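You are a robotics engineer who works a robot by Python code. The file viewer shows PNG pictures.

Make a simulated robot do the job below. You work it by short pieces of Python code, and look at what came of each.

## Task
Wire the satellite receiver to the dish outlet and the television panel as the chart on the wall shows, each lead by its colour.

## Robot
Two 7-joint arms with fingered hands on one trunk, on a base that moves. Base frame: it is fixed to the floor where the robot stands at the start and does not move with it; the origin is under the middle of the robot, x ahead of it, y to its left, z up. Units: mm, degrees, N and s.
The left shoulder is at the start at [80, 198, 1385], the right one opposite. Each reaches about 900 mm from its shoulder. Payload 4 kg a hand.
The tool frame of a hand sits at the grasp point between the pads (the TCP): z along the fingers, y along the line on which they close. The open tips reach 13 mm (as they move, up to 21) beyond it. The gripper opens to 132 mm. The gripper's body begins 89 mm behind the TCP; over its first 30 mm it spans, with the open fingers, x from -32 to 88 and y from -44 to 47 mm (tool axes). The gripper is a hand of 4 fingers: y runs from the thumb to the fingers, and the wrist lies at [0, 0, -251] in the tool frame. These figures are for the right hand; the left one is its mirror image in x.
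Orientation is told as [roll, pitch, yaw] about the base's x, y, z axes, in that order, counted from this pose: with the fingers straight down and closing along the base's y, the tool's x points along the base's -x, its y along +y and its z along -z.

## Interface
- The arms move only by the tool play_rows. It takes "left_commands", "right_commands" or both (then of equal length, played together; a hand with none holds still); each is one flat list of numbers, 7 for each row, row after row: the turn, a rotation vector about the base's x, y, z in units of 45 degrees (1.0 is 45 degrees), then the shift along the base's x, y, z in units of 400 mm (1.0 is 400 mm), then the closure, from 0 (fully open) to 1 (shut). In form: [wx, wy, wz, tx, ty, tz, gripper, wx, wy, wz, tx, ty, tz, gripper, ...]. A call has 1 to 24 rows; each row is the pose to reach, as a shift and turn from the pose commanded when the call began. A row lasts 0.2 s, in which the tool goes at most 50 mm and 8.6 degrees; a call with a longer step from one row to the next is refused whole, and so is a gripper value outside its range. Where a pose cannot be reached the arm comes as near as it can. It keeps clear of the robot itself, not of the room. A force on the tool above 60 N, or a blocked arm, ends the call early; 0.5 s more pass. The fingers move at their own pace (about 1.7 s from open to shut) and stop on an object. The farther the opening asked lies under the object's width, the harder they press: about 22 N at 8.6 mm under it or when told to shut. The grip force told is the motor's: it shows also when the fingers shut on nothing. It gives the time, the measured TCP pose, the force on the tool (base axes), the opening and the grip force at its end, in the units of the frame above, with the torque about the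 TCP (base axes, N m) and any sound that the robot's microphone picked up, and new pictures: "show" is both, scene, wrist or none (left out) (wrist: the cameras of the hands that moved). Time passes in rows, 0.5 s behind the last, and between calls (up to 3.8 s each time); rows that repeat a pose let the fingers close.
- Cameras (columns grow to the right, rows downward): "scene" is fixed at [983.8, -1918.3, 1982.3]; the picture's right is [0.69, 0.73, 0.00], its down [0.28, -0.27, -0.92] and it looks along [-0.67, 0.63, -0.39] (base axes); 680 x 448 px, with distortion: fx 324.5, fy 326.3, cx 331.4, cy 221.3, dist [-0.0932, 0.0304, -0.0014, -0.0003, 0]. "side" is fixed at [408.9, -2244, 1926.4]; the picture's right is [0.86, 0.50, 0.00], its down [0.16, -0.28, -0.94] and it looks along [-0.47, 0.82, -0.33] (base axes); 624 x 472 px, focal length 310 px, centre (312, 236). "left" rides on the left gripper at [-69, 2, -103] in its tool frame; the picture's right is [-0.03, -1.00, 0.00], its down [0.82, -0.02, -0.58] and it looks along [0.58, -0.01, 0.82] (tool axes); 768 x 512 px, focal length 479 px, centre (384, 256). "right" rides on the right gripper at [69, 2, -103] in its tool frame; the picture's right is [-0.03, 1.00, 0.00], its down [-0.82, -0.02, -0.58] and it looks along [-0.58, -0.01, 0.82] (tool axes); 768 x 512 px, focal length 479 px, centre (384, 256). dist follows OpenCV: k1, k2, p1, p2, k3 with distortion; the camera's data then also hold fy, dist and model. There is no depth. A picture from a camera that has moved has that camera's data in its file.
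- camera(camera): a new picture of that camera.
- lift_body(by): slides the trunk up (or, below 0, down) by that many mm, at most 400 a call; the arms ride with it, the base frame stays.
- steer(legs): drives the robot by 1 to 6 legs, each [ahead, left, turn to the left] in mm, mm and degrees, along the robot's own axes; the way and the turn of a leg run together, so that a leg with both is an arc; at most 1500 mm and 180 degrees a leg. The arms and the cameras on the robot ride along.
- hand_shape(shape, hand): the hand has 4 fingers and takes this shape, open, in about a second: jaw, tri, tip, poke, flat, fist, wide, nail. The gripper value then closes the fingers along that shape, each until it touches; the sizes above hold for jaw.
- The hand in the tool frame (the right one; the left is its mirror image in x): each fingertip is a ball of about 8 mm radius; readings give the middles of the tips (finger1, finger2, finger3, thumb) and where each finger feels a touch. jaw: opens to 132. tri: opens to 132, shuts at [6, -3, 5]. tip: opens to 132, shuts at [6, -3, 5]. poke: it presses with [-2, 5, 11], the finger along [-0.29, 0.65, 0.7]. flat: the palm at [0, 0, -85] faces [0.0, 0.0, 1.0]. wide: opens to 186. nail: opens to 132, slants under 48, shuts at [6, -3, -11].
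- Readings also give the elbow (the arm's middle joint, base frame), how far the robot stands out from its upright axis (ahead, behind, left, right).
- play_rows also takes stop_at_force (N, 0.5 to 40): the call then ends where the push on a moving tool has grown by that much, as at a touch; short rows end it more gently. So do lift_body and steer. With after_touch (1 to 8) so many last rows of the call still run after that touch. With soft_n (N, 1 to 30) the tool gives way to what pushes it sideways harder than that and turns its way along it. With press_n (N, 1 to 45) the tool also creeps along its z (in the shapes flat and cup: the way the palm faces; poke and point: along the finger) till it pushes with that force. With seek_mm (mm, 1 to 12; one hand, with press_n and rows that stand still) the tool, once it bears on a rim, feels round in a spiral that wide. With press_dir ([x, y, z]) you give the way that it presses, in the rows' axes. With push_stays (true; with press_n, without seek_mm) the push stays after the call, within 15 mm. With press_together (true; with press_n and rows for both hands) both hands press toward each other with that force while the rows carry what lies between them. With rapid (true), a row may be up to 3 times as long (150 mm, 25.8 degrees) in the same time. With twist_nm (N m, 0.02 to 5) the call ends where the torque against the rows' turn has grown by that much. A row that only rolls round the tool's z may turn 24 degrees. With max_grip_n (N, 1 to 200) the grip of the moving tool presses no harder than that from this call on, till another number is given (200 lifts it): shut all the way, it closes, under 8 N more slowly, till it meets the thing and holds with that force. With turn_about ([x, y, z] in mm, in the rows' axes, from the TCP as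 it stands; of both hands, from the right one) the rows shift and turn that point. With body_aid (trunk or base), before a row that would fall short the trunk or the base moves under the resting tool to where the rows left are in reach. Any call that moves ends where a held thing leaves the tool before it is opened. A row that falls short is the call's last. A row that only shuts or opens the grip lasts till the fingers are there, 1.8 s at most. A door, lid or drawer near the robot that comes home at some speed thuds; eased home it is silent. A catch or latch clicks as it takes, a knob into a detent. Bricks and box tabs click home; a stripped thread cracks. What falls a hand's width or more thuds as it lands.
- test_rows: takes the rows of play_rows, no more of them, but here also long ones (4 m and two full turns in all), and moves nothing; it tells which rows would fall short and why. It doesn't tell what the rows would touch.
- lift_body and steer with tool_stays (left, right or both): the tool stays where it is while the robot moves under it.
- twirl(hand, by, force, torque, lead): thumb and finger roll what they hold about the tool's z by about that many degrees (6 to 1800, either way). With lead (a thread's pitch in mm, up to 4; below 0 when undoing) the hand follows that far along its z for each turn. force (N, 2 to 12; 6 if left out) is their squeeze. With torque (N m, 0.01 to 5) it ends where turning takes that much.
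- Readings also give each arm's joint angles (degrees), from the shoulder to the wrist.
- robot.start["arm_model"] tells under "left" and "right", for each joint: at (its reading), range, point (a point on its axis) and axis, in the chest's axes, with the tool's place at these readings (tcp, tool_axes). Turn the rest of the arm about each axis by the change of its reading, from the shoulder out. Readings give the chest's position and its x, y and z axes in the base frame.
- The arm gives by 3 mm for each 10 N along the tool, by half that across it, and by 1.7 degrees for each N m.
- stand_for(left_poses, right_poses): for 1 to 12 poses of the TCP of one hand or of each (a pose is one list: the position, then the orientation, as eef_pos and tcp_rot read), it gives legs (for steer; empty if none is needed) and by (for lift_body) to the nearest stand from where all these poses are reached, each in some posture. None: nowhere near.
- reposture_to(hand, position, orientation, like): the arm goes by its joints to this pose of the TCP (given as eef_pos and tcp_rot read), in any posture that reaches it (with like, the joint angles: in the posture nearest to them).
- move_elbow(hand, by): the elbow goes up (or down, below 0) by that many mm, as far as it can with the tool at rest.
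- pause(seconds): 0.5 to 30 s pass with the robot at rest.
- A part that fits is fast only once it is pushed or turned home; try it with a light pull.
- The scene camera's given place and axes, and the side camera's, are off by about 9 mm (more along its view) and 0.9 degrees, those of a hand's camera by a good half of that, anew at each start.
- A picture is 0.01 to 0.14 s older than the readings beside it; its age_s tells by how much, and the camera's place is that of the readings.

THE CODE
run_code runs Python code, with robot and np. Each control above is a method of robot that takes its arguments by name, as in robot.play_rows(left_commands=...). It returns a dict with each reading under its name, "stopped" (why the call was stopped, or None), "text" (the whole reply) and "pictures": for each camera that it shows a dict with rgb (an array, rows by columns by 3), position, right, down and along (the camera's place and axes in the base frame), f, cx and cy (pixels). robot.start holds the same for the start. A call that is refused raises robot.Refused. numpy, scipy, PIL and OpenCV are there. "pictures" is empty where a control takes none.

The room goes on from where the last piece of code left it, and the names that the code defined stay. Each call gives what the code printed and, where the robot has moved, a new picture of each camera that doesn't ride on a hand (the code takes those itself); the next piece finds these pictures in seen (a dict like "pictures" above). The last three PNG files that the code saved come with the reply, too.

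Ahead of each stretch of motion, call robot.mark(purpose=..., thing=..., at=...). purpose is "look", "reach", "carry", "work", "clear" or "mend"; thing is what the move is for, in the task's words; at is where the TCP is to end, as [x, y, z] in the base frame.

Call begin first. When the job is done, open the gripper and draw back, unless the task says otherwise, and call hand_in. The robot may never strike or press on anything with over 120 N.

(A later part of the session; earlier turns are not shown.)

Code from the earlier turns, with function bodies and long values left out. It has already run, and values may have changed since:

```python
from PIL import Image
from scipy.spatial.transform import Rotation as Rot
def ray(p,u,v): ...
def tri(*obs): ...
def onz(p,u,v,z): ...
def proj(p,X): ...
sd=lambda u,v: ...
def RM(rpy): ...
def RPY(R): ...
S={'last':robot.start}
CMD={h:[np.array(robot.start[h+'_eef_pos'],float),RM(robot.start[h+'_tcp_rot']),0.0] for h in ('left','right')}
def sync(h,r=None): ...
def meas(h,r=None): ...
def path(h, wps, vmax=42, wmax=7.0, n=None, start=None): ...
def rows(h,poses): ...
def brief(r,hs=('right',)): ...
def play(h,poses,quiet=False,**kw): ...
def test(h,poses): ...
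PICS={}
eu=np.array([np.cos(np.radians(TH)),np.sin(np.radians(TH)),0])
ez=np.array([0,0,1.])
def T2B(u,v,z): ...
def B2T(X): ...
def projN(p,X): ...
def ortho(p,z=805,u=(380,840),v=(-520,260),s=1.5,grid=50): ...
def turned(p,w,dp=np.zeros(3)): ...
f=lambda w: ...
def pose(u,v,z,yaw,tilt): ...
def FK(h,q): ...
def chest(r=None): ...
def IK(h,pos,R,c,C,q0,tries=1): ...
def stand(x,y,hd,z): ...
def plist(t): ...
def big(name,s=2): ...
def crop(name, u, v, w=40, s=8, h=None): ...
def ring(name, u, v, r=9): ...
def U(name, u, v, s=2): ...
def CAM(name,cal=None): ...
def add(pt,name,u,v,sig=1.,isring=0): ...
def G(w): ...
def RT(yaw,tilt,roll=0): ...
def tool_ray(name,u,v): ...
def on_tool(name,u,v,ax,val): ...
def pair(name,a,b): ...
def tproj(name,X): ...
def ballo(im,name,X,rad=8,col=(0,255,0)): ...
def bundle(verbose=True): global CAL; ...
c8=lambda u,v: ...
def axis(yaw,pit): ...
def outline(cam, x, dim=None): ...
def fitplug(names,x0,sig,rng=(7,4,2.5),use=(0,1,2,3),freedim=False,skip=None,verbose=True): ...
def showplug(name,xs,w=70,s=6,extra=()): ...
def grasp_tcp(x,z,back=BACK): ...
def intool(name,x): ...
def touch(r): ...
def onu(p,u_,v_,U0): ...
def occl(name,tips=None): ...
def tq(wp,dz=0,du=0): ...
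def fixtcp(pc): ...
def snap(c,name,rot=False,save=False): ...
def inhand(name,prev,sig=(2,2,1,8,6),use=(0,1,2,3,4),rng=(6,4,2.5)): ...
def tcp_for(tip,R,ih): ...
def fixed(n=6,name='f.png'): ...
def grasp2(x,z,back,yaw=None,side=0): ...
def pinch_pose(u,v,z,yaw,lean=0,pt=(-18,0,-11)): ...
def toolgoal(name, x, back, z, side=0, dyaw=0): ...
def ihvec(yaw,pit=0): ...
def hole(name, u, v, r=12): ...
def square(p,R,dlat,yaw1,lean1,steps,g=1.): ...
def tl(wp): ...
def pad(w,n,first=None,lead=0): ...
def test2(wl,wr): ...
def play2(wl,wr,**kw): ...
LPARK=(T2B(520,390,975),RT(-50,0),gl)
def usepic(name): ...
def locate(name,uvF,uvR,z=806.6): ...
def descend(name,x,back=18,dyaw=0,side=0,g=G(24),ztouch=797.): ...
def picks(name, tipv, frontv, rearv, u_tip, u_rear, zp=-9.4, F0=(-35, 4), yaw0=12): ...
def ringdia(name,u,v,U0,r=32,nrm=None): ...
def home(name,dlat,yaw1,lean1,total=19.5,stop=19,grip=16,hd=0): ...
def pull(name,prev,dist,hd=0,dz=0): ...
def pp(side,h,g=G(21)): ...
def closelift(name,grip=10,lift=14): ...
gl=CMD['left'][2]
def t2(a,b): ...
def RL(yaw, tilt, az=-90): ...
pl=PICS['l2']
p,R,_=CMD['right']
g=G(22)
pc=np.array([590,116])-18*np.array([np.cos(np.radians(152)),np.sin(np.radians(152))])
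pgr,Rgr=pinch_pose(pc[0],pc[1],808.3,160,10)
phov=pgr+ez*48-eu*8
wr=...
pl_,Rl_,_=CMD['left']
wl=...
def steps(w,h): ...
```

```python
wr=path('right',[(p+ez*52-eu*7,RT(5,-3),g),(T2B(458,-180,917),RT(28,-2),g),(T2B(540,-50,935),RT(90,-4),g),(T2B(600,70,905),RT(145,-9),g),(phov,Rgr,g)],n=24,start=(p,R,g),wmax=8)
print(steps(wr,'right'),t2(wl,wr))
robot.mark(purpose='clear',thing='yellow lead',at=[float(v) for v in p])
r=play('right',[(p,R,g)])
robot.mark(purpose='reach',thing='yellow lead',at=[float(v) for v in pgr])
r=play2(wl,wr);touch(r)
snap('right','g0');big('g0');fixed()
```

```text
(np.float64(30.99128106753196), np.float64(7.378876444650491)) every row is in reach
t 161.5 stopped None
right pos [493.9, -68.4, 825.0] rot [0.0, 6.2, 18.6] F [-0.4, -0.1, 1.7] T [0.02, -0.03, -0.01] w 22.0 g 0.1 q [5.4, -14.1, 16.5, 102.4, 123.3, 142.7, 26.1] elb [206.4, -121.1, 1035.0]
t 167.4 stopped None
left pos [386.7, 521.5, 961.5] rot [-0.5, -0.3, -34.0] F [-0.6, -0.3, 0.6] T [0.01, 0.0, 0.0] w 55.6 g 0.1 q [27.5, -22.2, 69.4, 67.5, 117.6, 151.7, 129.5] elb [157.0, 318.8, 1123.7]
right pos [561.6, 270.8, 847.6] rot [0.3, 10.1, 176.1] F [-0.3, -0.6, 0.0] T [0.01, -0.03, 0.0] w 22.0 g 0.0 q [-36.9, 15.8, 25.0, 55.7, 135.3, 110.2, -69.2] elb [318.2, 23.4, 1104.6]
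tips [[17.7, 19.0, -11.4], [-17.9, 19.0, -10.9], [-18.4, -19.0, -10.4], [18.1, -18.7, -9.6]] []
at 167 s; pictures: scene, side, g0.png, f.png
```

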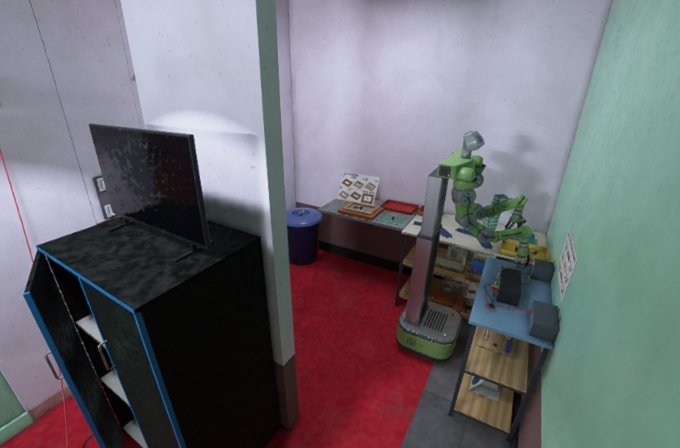

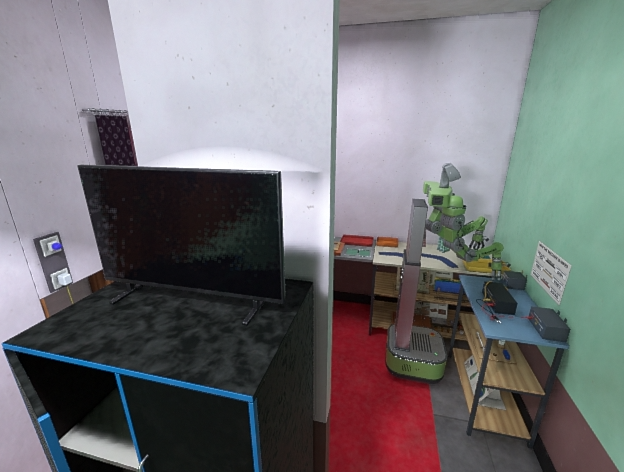

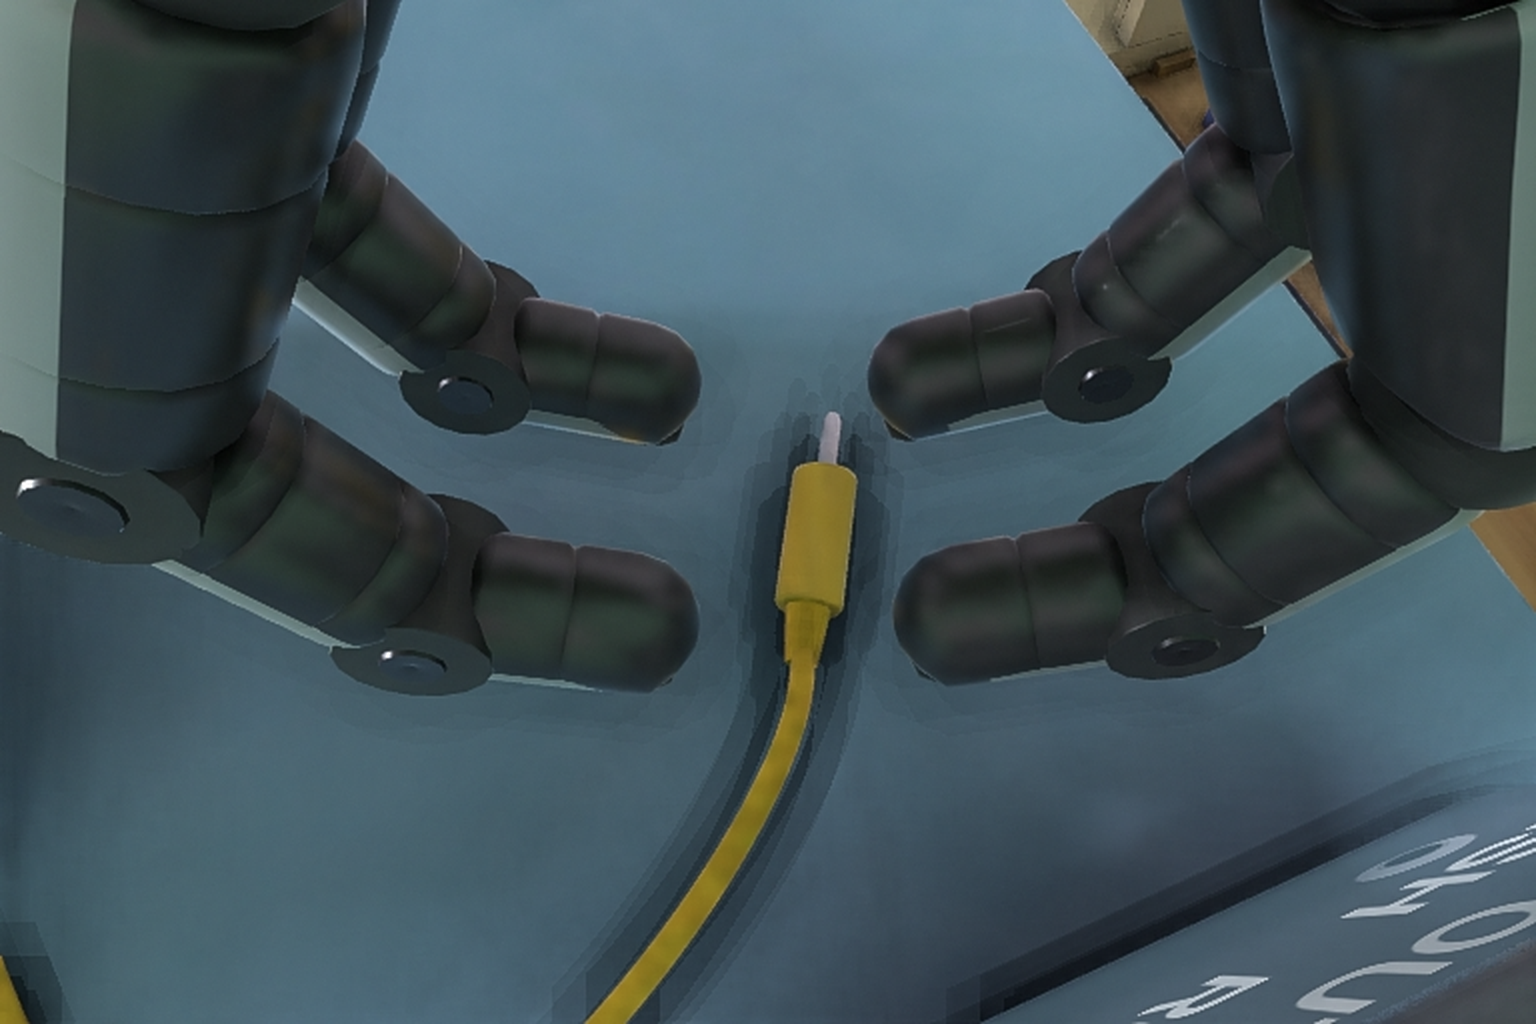

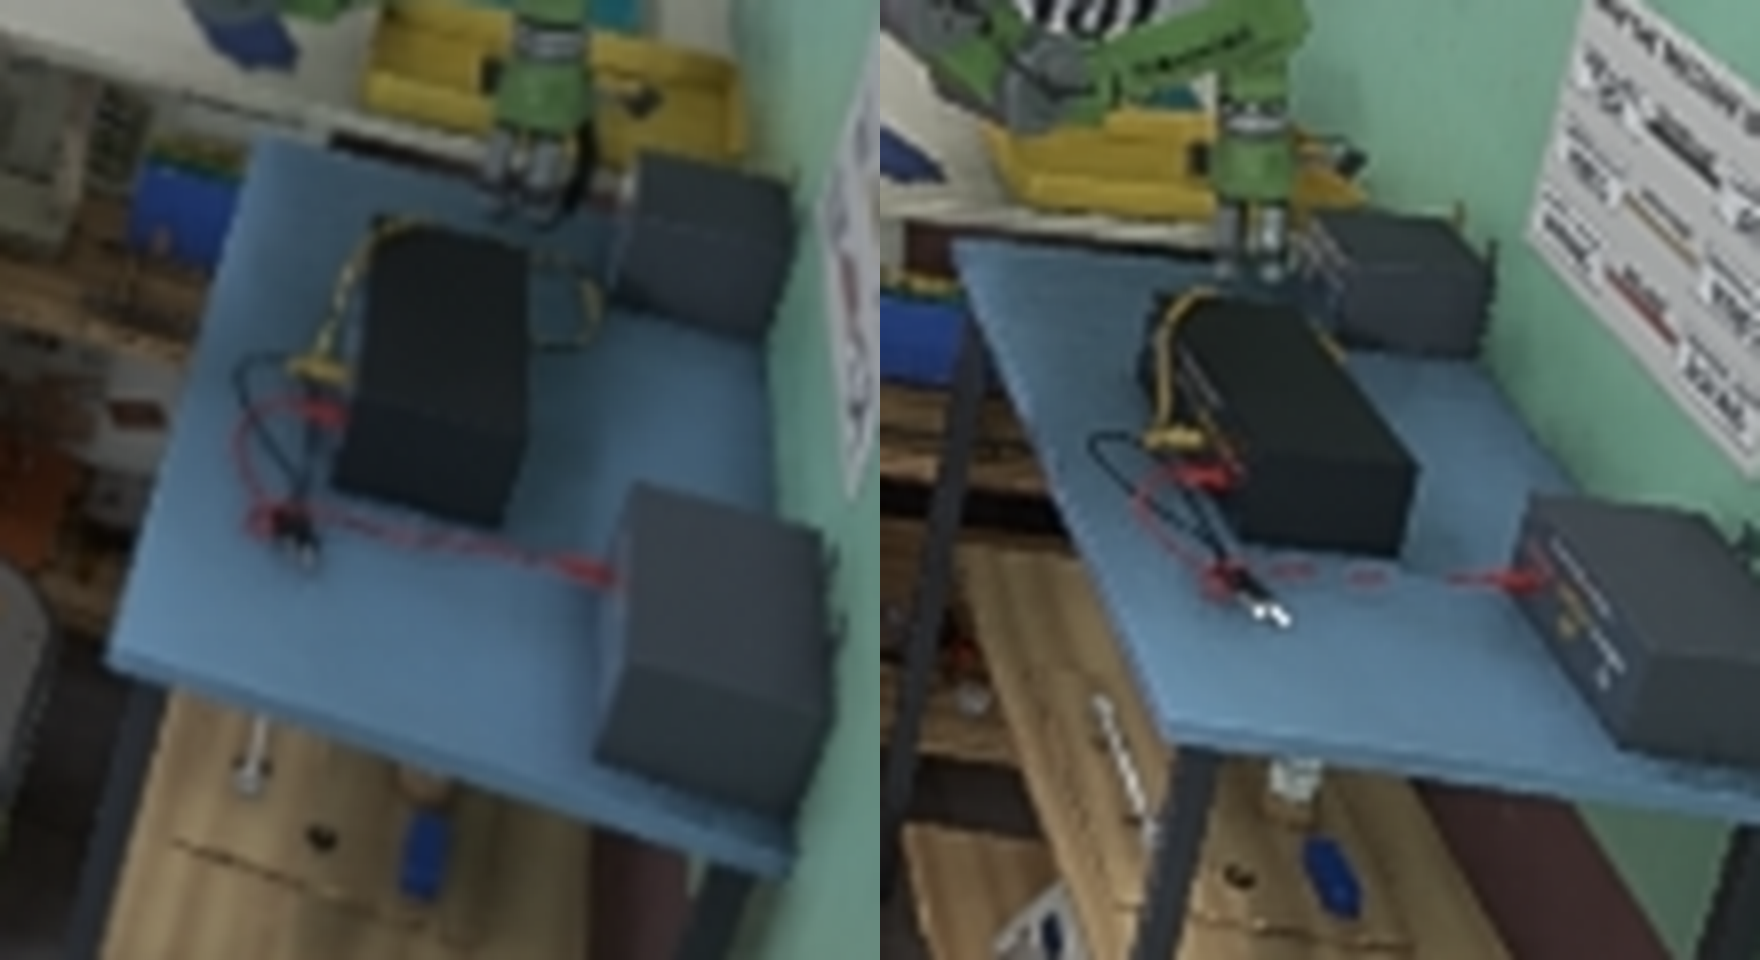

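```python
sync('left')
x=locate('g0',(824,478),(810,604))
print('outlet bottom edge',B2T(onz(*U('g0',1010,1015),801)),B2T(onz(*U('g0',1470,790),801)))
for q in [(800,680),(780,760),(720,880),(610,1020)]: print(B2T(onz(*U('g0',*q),803.3)))
for yw in (152,156,160):
  for ln in (6,9):
    pc=x[:2]-17.5*np.array([np.cos(np.radians(x[3])),np.sin(np.radians(x[3]))]);pgr,Rgr=pinch_pose(pc[0],pc[1],808.3,yw,ln)
    print(yw,ln,[np.round(B2T(pgr+Rgr@np.array(k))) for k in ([30,-66,-35],[30,66,-35],[88,-25,-89],[88,25,-89],[62,-25,-89])])
```

```text
plug [590.2 119.1 806.6 150.2  -0.1] tip [578.1 126.1 806.6] rms 0.7 
outlet bottom edge [681.9 110.6 801. ] [680.7 196.8 801. ]
[622.9 100.6 803.3]
[634.2  92.3 803.3]
[647.9  76.6 803.3]
[660.1  54.5 803.3]
152 6 [array([676., 147., 837.]), array([614.,  31., 837.]), array([703.,  87., 897.]), array([680.,  43., 897.]), array([680.,  99., 894.])]
152 9 [array([675., 148., 840.]), array([613.,  32., 840.]), array([699.,  89., 902.]), array([675.,  45., 902.]), array([676., 101., 898.])]
156 6 [array([674., 152., 837.]), array([620.,  32., 837.]), array([704.,  94., 897.]), array([684.,  48., 897.]), array([681., 104., 894.])]
156 9 [array([672., 153., 840.]), array([618.,  32., 840.]), array([700.,  96., 902.]), array([680.,  50., 902.]), array([677., 106., 898.])]
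160 6 [array([670., 157., 837.]), array([625.,  33., 837.]), array([705., 101., 897.]), array([688.,  54., 897.]), array([681., 109., 894.])]
160 9 [array([669., 157., 840.]), array([624.,  33., 840.]), array([701., 102., 902.]), array([684.,  55., 902.]), array([677., 111., 898.])]
at 167 s; pictures: none, as the robot has not moved
```

```python
usepic('g0')
pgr,Rgr=pinch_pose(pc[0],pc[1],808.3,155,9);g=G(21)
robot.mark(purpose='reach',thing='yellow lead',at=[float(v) for v in pgr])
w=path('right',[(pgr+ez*20-eu*2,Rgr,g),(pgr+ez*9,Rgr,g)],n=5)
w+=[(pgr+ez*dz,Rgr,g) for dz in (5,2.5,1,0,-1,-2,-3,-4)]
r=play('right',w,stop_at_force=2.5);touch(r);print(B2T(pgr),B2T(np.array(r['right_eef_pos'])))
snap('right','g1');big('g1')
```

```text
t 171.0 stopped stopped in row 13 (right hand): the force on the tool changed by as much as was asked; the commanded pose now lies on the row's line, as far along as the tool got
right pos [569.5, 273.7, 801.0] rot [0.1, 9.1, 171.9] F [-0.6, -1.2, 0.5] T [0.02, 0.0, -0.04] w 21.4 g 0.1 q [-36.0, 22.8, 16.2, 48.5, 141.2, 98.8, -59.3] elb [327.1, 35.8, 1106.2]
tips [[17.7, 19.0, -11.4], [-18.4, 18.2, -11.5], [-18.4, -19.0, -10.4], [18.1, -18.7, -9.6]] []
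[623.1 102.2 800.3] [623.6 101.8 801. ]
at 171 s; pictures: scene, side, g1.png
```

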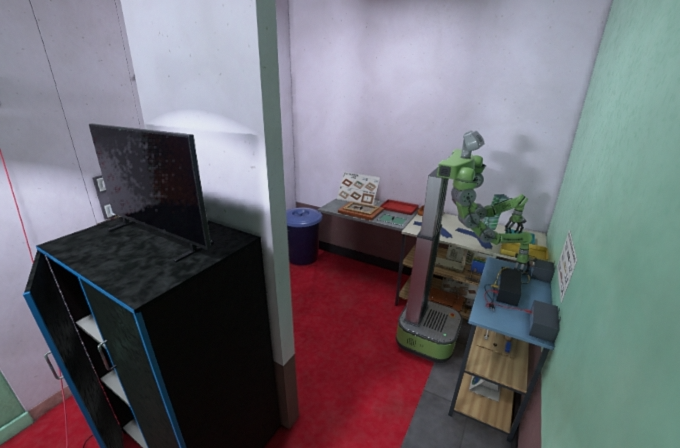

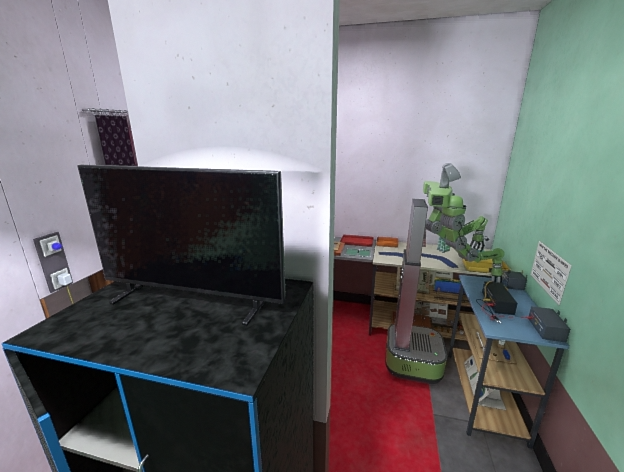

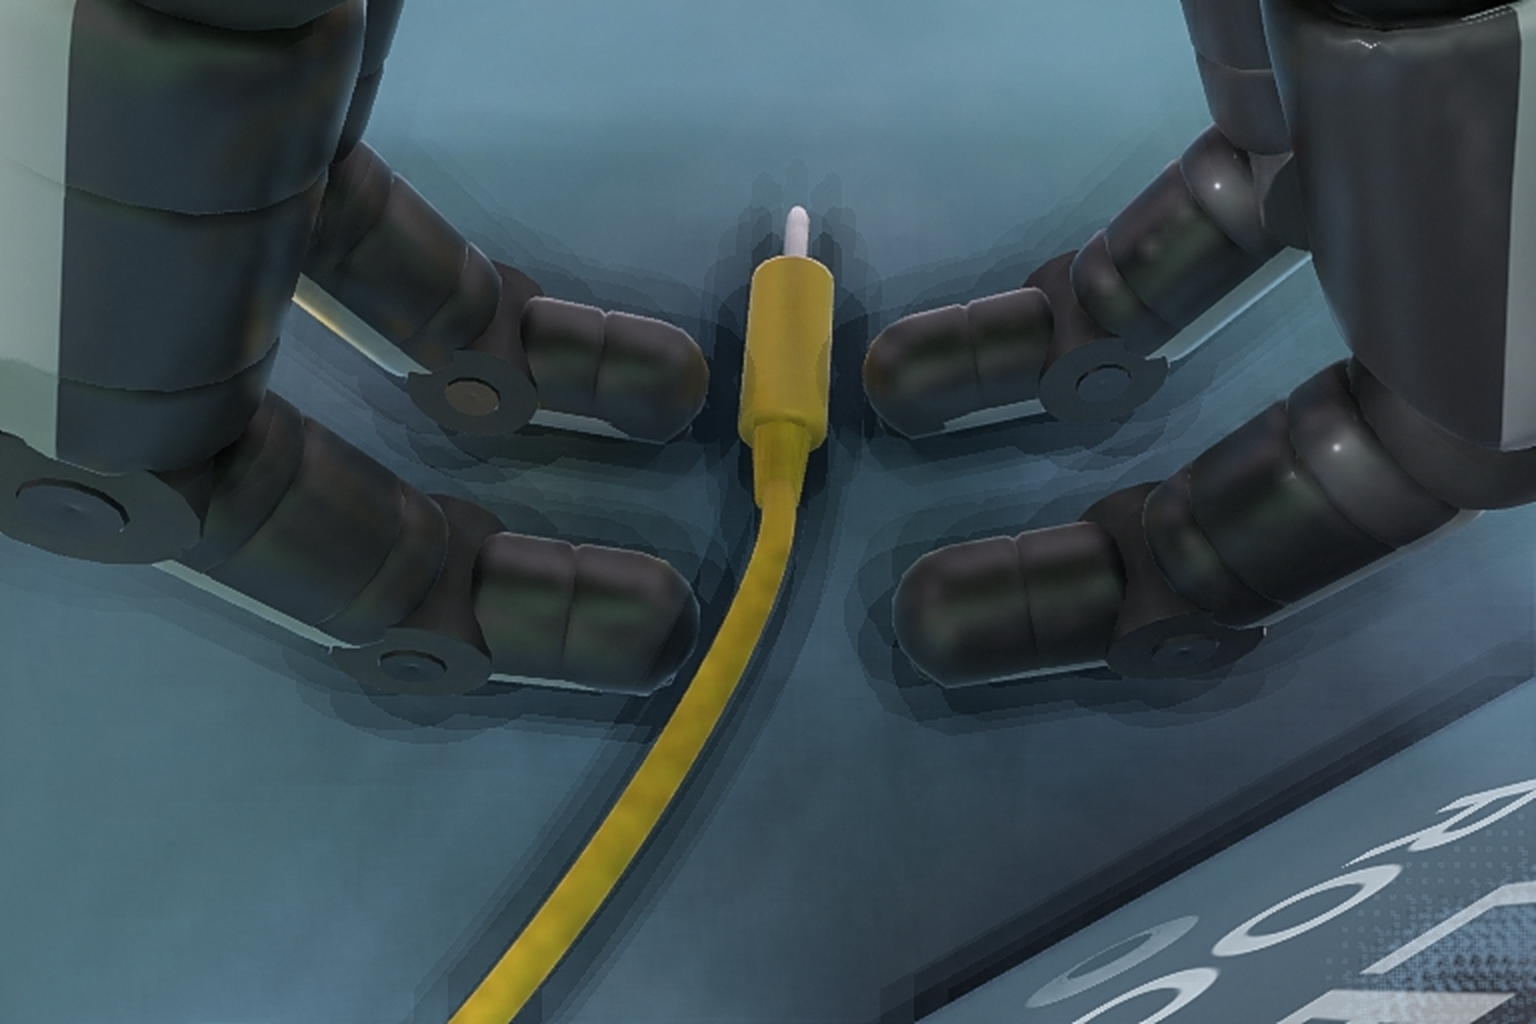

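```python
closelift('g2')
```

```text
tips [[18.2, 5.3, -9.8], [-17.6, 10.8, -12.0], [-18.0, -11.1, -11.0], [17.8, -6.3, -9.9]] ['left_mean force: [0.01, 0.14, -0.06]', 'right_mean force: [-0.03, -0.21, 1.34]', 'right_touch: [-, [-19.4, 6.6, -10.2], [-18.9, -6.9, -11.3], -]']
t 174.6 stopped None
right pos [569.5, 273.8, 811.1] rot [0.0, 9.3, 171.9] F [-0.5, -0.6, -0.1] T [0.0, -0.01, 0.0] w 0.0 g 10.2 q [-36.0, 21.6, 18.0, 50.0, 140.0, 101.4, -60.7] elb [325.9, 30.8, 1102.2]
tips [[18.2, 5.3, -9.8], [-17.6, 10.8, -12.0], [-17.9, -12.3, -11.8], [17.8, -6.3, -9.9]] ['right_touch: [-, [-18.2, 5.3, -10.9], [-18.6, -6.0, -10.5], -]']
at 175 s; pictures: scene, side, g2.png, z.png
```

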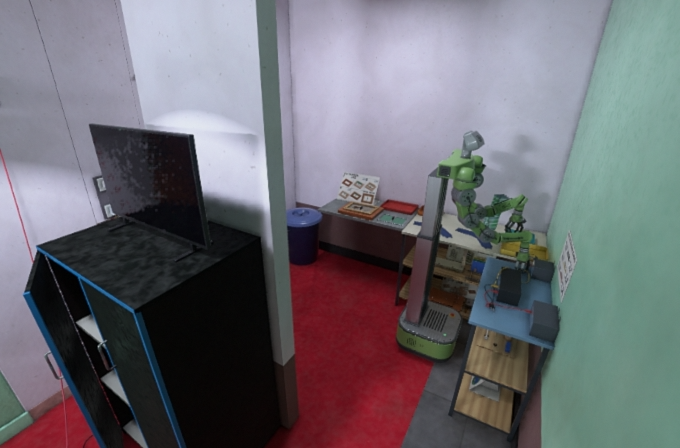

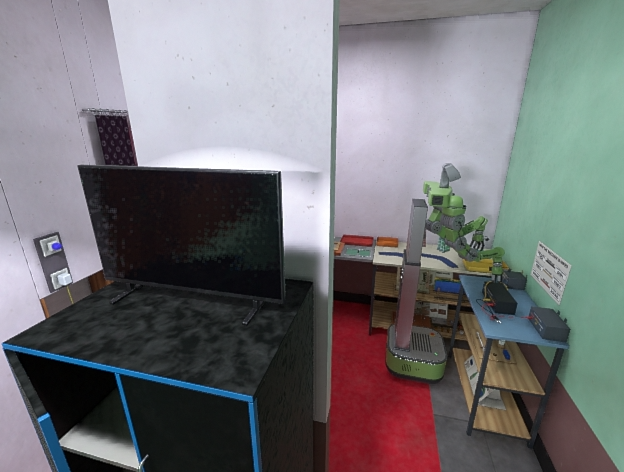

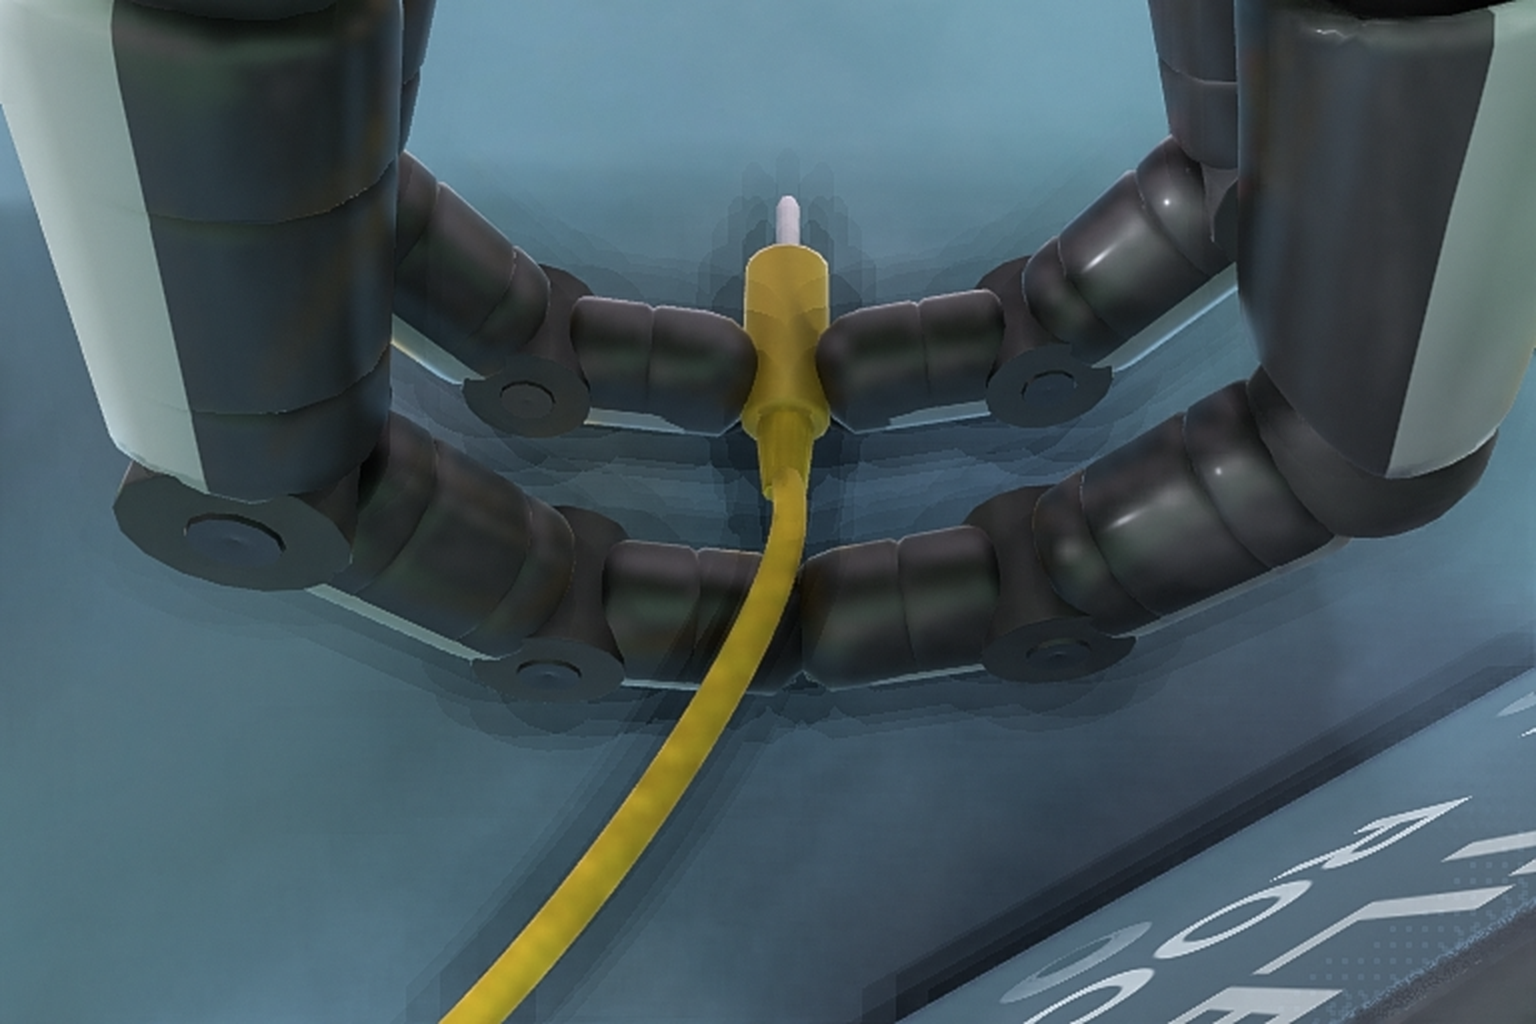

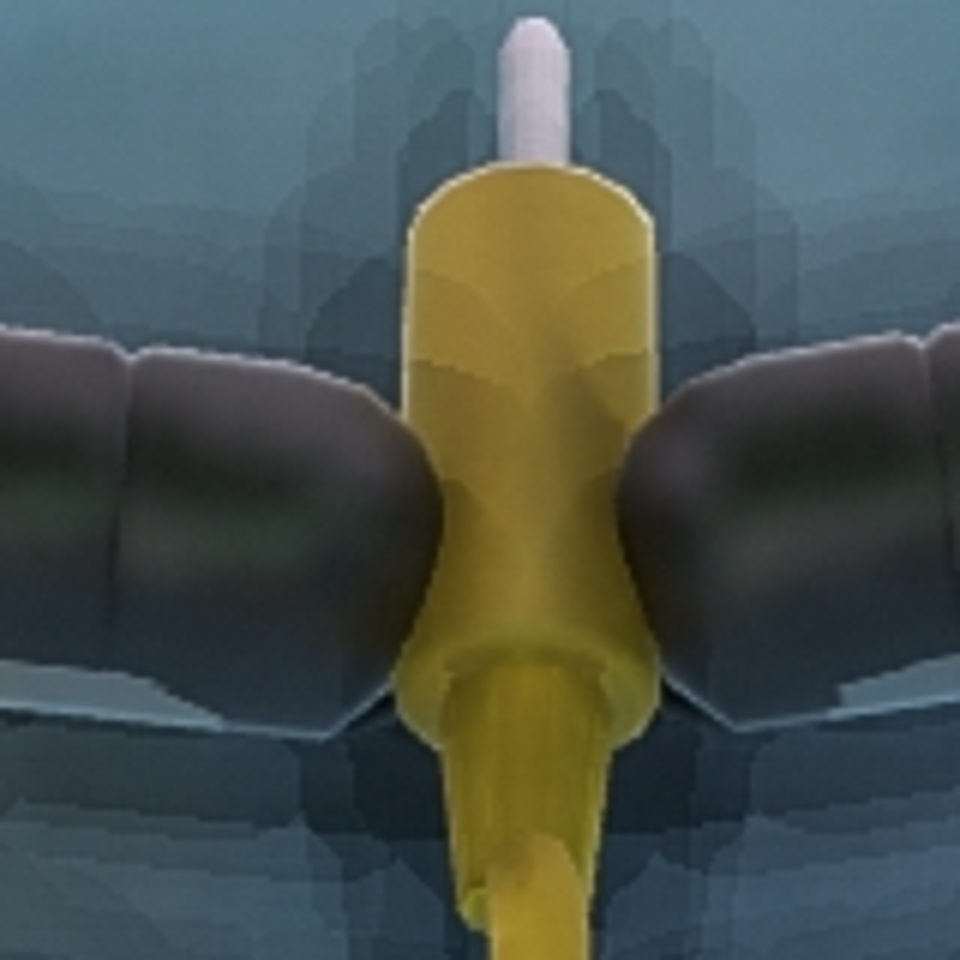

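```python
ih=picks('g2',195.7,244.3,401.7,788.3,785.8,yaw0=0)
def ihang(ih): return np.degrees(np.arctan2(ih[1][1],-ih[1][0])),np.degrees(np.arcsin(-ih[1][2]))
yw,pt=ihang(ih);usepic('g2')
Rg=RT(-yw*.6,-min(pt,9));pg=tcp_for(T2B(664,-434,834),Rg,ih);print(B2T(pg))
wr=path('right',[(T2B(606,92,880),RT(152,-8),1.),(T2B(585,40,955),RT(135,-5),1.),(T2B(570,-130,975),RT(85,-3),1.),(T2B(590,-330,955),RT(32,-5),1.),(T2B(605,-425,890),RT(6,-8),1.),(pg,Rg,1.)],n=24,wmax=8,vmax=40)
print(steps(wr,'right'))
t=robot.test_rows(right_commands=rows('right',wr))['text'].split('\n')[0];print(t)
for q,R_,g_ in wr: print(np.round(B2T(q)),end=' ')
```

```text
picks F [-37.1  -0.9 -12.4] yaw,pitch [-2.4  9. ] res [ 0.2 -0.3  0.1  0.  -0. ] tip [-50.9  -1.5 -14.6]
[ 611.4 -433.8  827.5]
(np.float64(39.083806468901166), np.float64(7.816761293780251))
every row is in reach
[619. 100. 826.] [612.  95. 856.] [603.  84. 891.] [594.  63. 922.] [585.  41. 954.] [583.  15. 958.] [580. -12. 961.] [578. -39. 964.] [576. -65. 967.] [573. -92. 970.] [ 571. -118.  974.] [ 572. -146.  973.] [ 575. -176.  970.] [ 578. -205.  967.] [ 580. -235.  965.] [ 583. -264.  962.] [ 586. -294.  959.] [ 589. -323.  956.] [ 593. -352.  940.] [ 598. -380.  921.] [ 602. -409.  901.] [ 607. -427.  874.] [ 610. -432.  843.] [ 611. -434.  828.]
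at 175 s; pictures: scene, side
```

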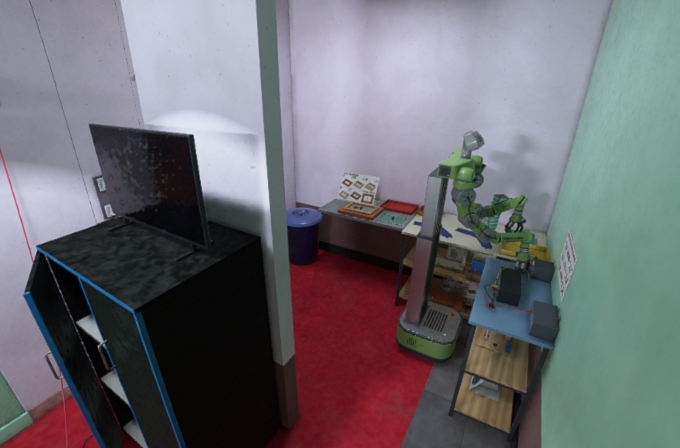

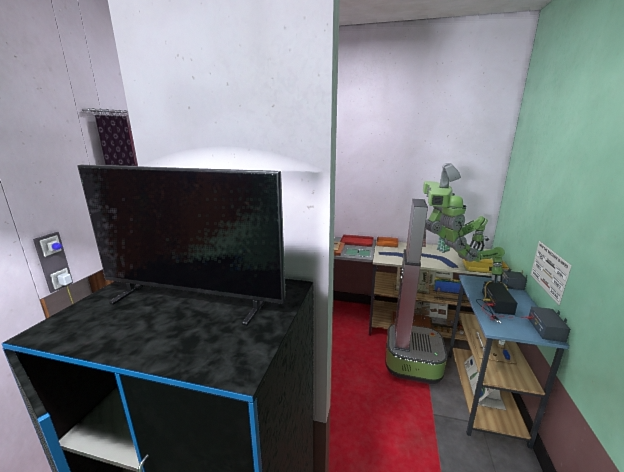

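```python
robot.mark(purpose='carry',thing='yellow lead',at=[float(v) for v in pg])
r=play('right',wr);touch(r)
snap('right','g3');big('g3');crop('g3',390,150,90,6).save('z.png');fixed()
```

```text
t 179.9 stopped None
right pos [712.8, -238.9, 830.7] rot [0.0, 9.4, 17.0] F [3.5, 10.3, 2.4] T [-0.01, 0.05, -0.26] w 0.0 g 10.1 q [28.1, 37.4, 1.5, 49.7, 136.2, 118.1, 21.2] elb [436.3, -173.8, 1125.9]
tips [[17.9, 7.6, -8.8], [-17.6, 10.8, -12.0], [-17.6, -11.0, -11.9], [18.6, -4.6, -11.2]] ['right_touch: [-, [-18.1, 4.9, -11.0], [-19.2, -6.0, -10.8], -]']
at 180 s; pictures: scene, side, g3.png, z.png, f.png
```

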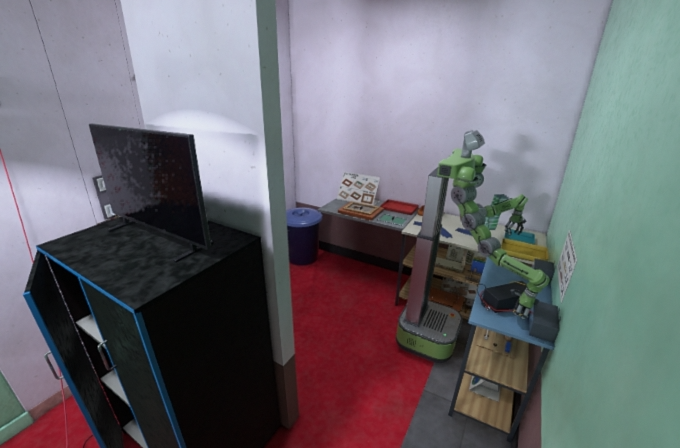

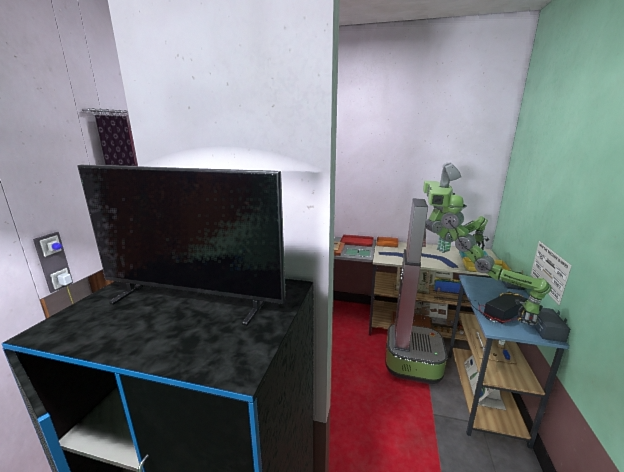

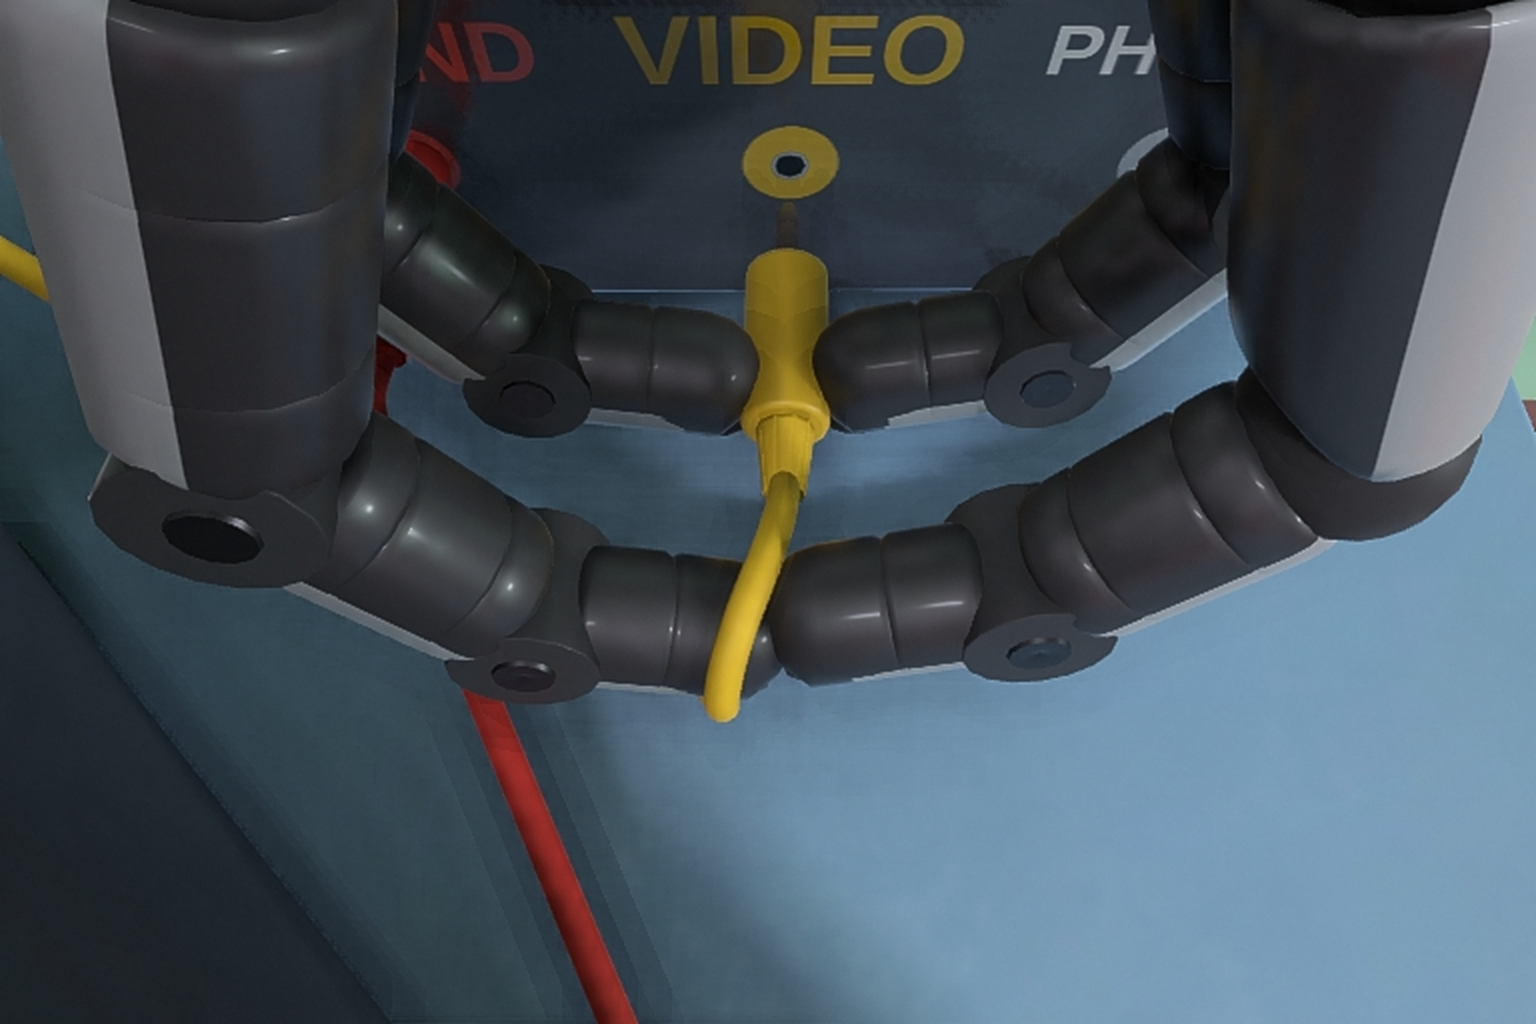

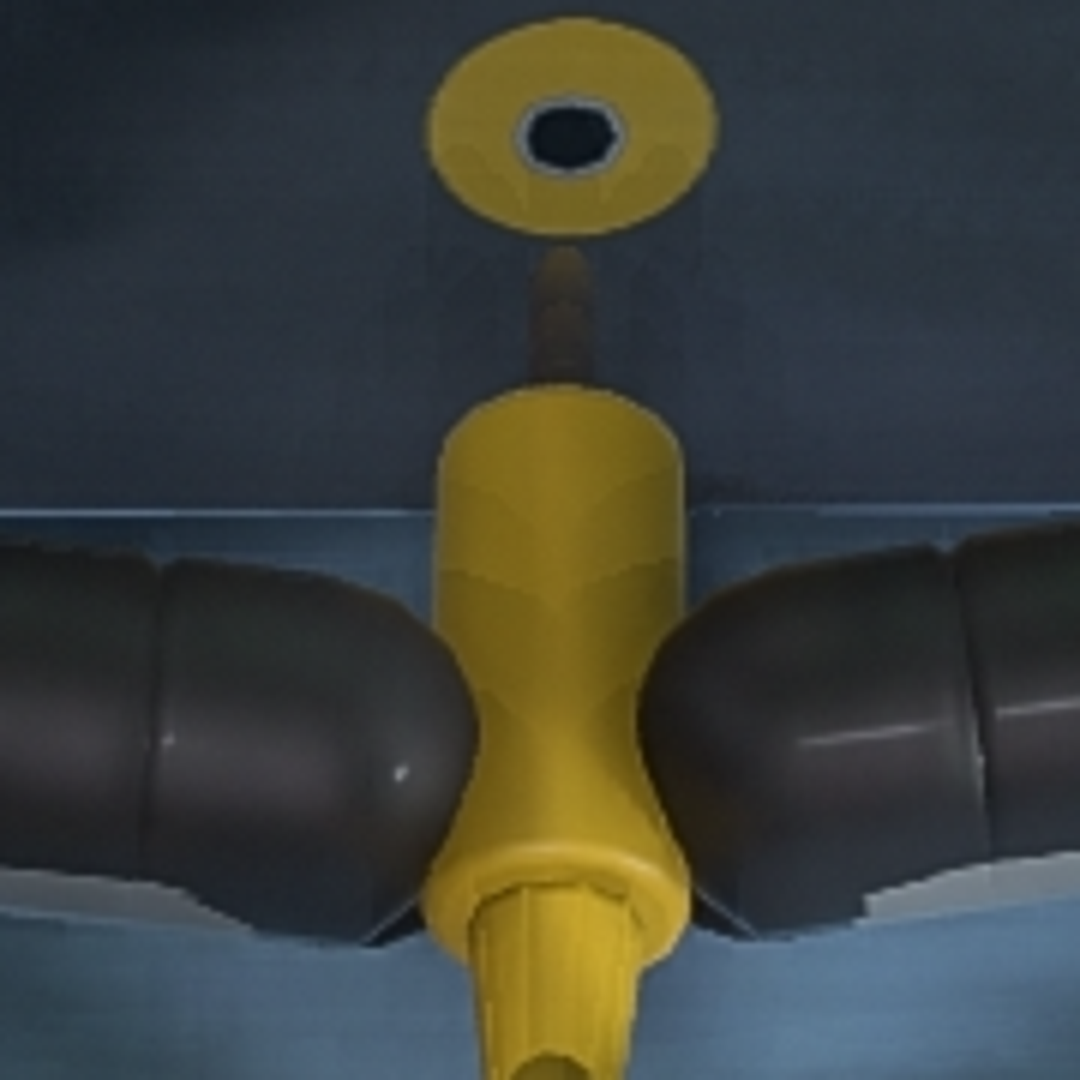

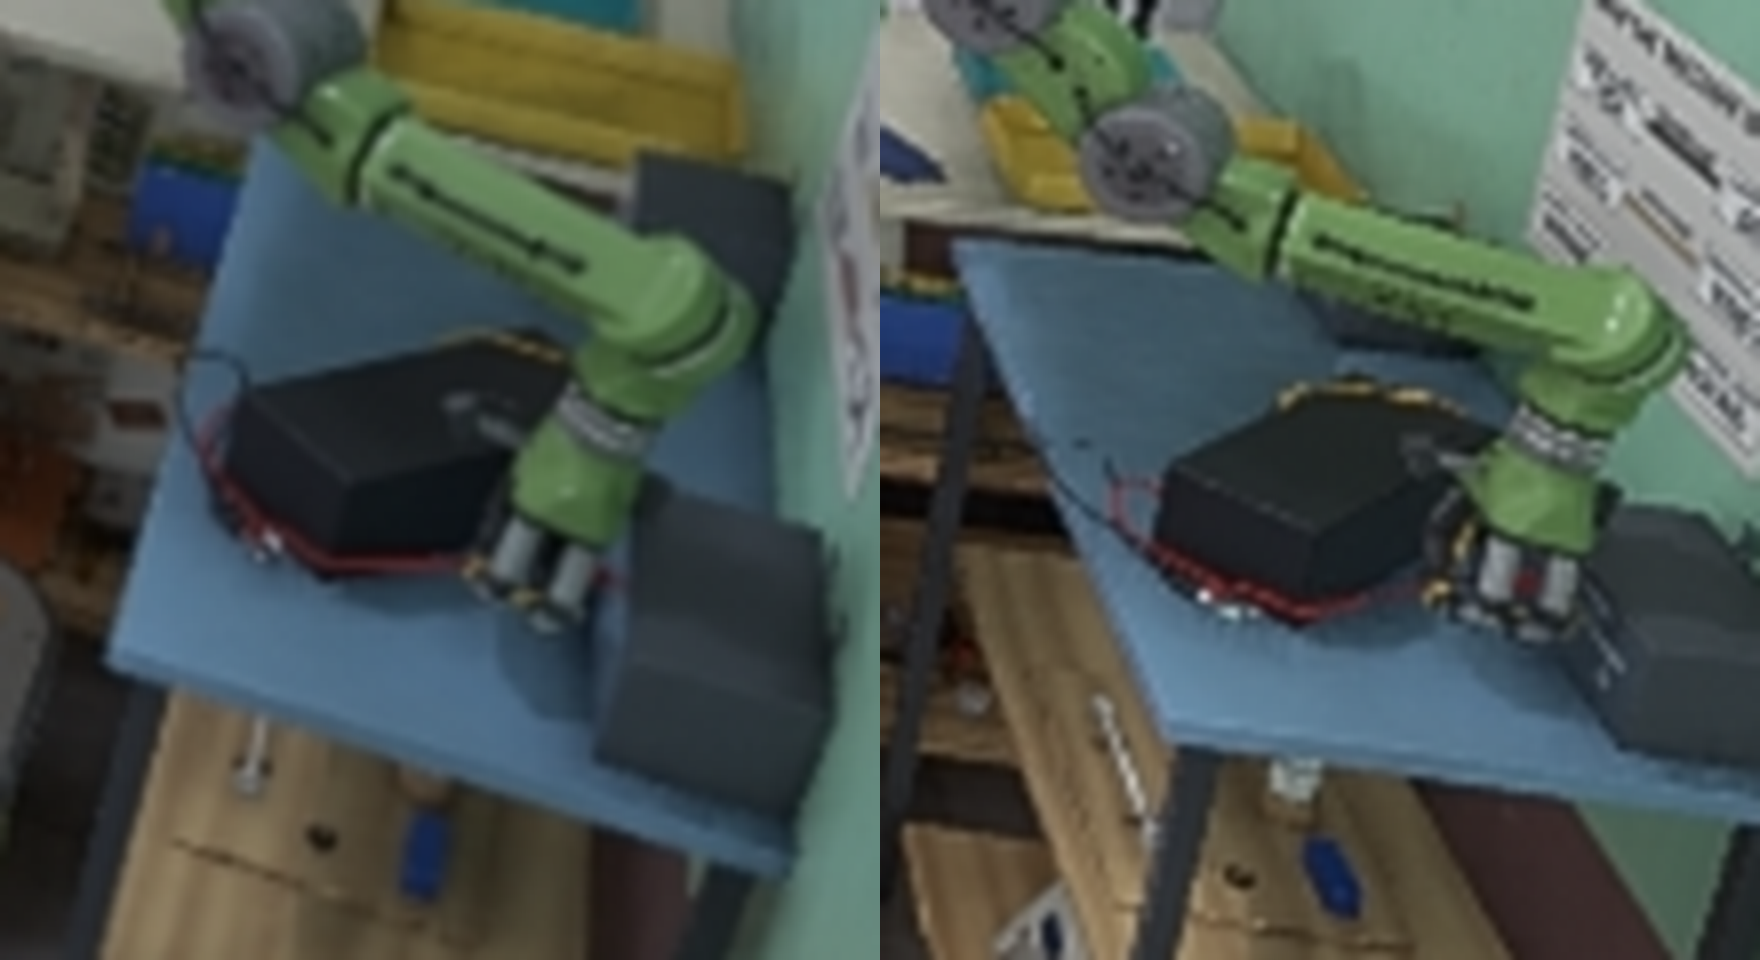

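```python
A,B=fixed(16)
a=Image.fromarray(A).crop((472,272,542,322)).resize((1400,1000),Image.BICUBIC);a=a.point(lambda v:min(255,int(255*(v/255)**.7)));a.save('za.png')
b=Image.fromarray(B).crop((470,280,540,330)).resize((1400,1000),Image.BICUBIC);b=b.point(lambda v:min(255,int(255*(v/255)**.7)));b.save('zb.png')
snap('left','l3');Image.fromarray(PICS['l3']['rgb']).save('l3.png')
print(S['last']['text'])
```

```text
clock: 179.9
left_eef_pos: [388.5, 521.7, 961.5]
left_tcp_rot: [-0.5, -0.3, -34.0]
left_ft_force: [-0.2, 0.0, -1.5]
left_torque: [-0.03, -0.02, 0.01]
left_width: 55.6
left_gripper_force: 0.1
left_shape: jaw
left_fingertips: [[-18.1, 34.4, 5.4], [17.6, 35.8, 4.9], [17.8, -35.0, 5.0], [-18.3, -35.8, 4.7]]
left_joint angles: [27.5, -21.5, 67.3, 69.2, 117.1, 152.3, 128.9]
left_elbow: [159.2, 315.0, 1118.7]
right_eef_pos: [712.8, -238.9, 830.7]
right_tcp_rot: [0.0, 9.4, 17.0]
right_ft_force: [3.5, 10.3, 2.4]
right_torque: [-0.01, 0.05, -0.26]
right_width: 0.0
right_gripper_force: 10.1
right_shape: nail
right_fingertips: [[17.9, 7.6, -8.8], [-17.6, 10.8, -12.0], [-17.6, -11.0, -11.9], [18.6, -4.6, -11.2]]
right_touch: [-, [-18.1, 4.9, -11.0], [-19.2, -6.0, -10.8], -]
right_joint angles: [28.1, 37.4, 1.5, 49.7, 136.2, 118.1, 21.2]
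right_elbow: [436.3, -173.8, 1125.9]
right joints allow a turn about the tool's z of: [140.0, -200.0]
trunk travel left (down, up): [-776.0, 64.0]
robot x, y, heading: [75.3, 41.5, 16.2]
stands out: [634.0, 274.0, 436.0, 516.0]
chest position: [96.3, 53.5, 1372.4]
chest axes: [[0.9603, 0.2783, -0.0173], [-0.2784, 0.9605, -0.0013], [0.0163, 0.006, 0.9998]]
at 180 s; pictures: za.png, zb.png, l3.png
```

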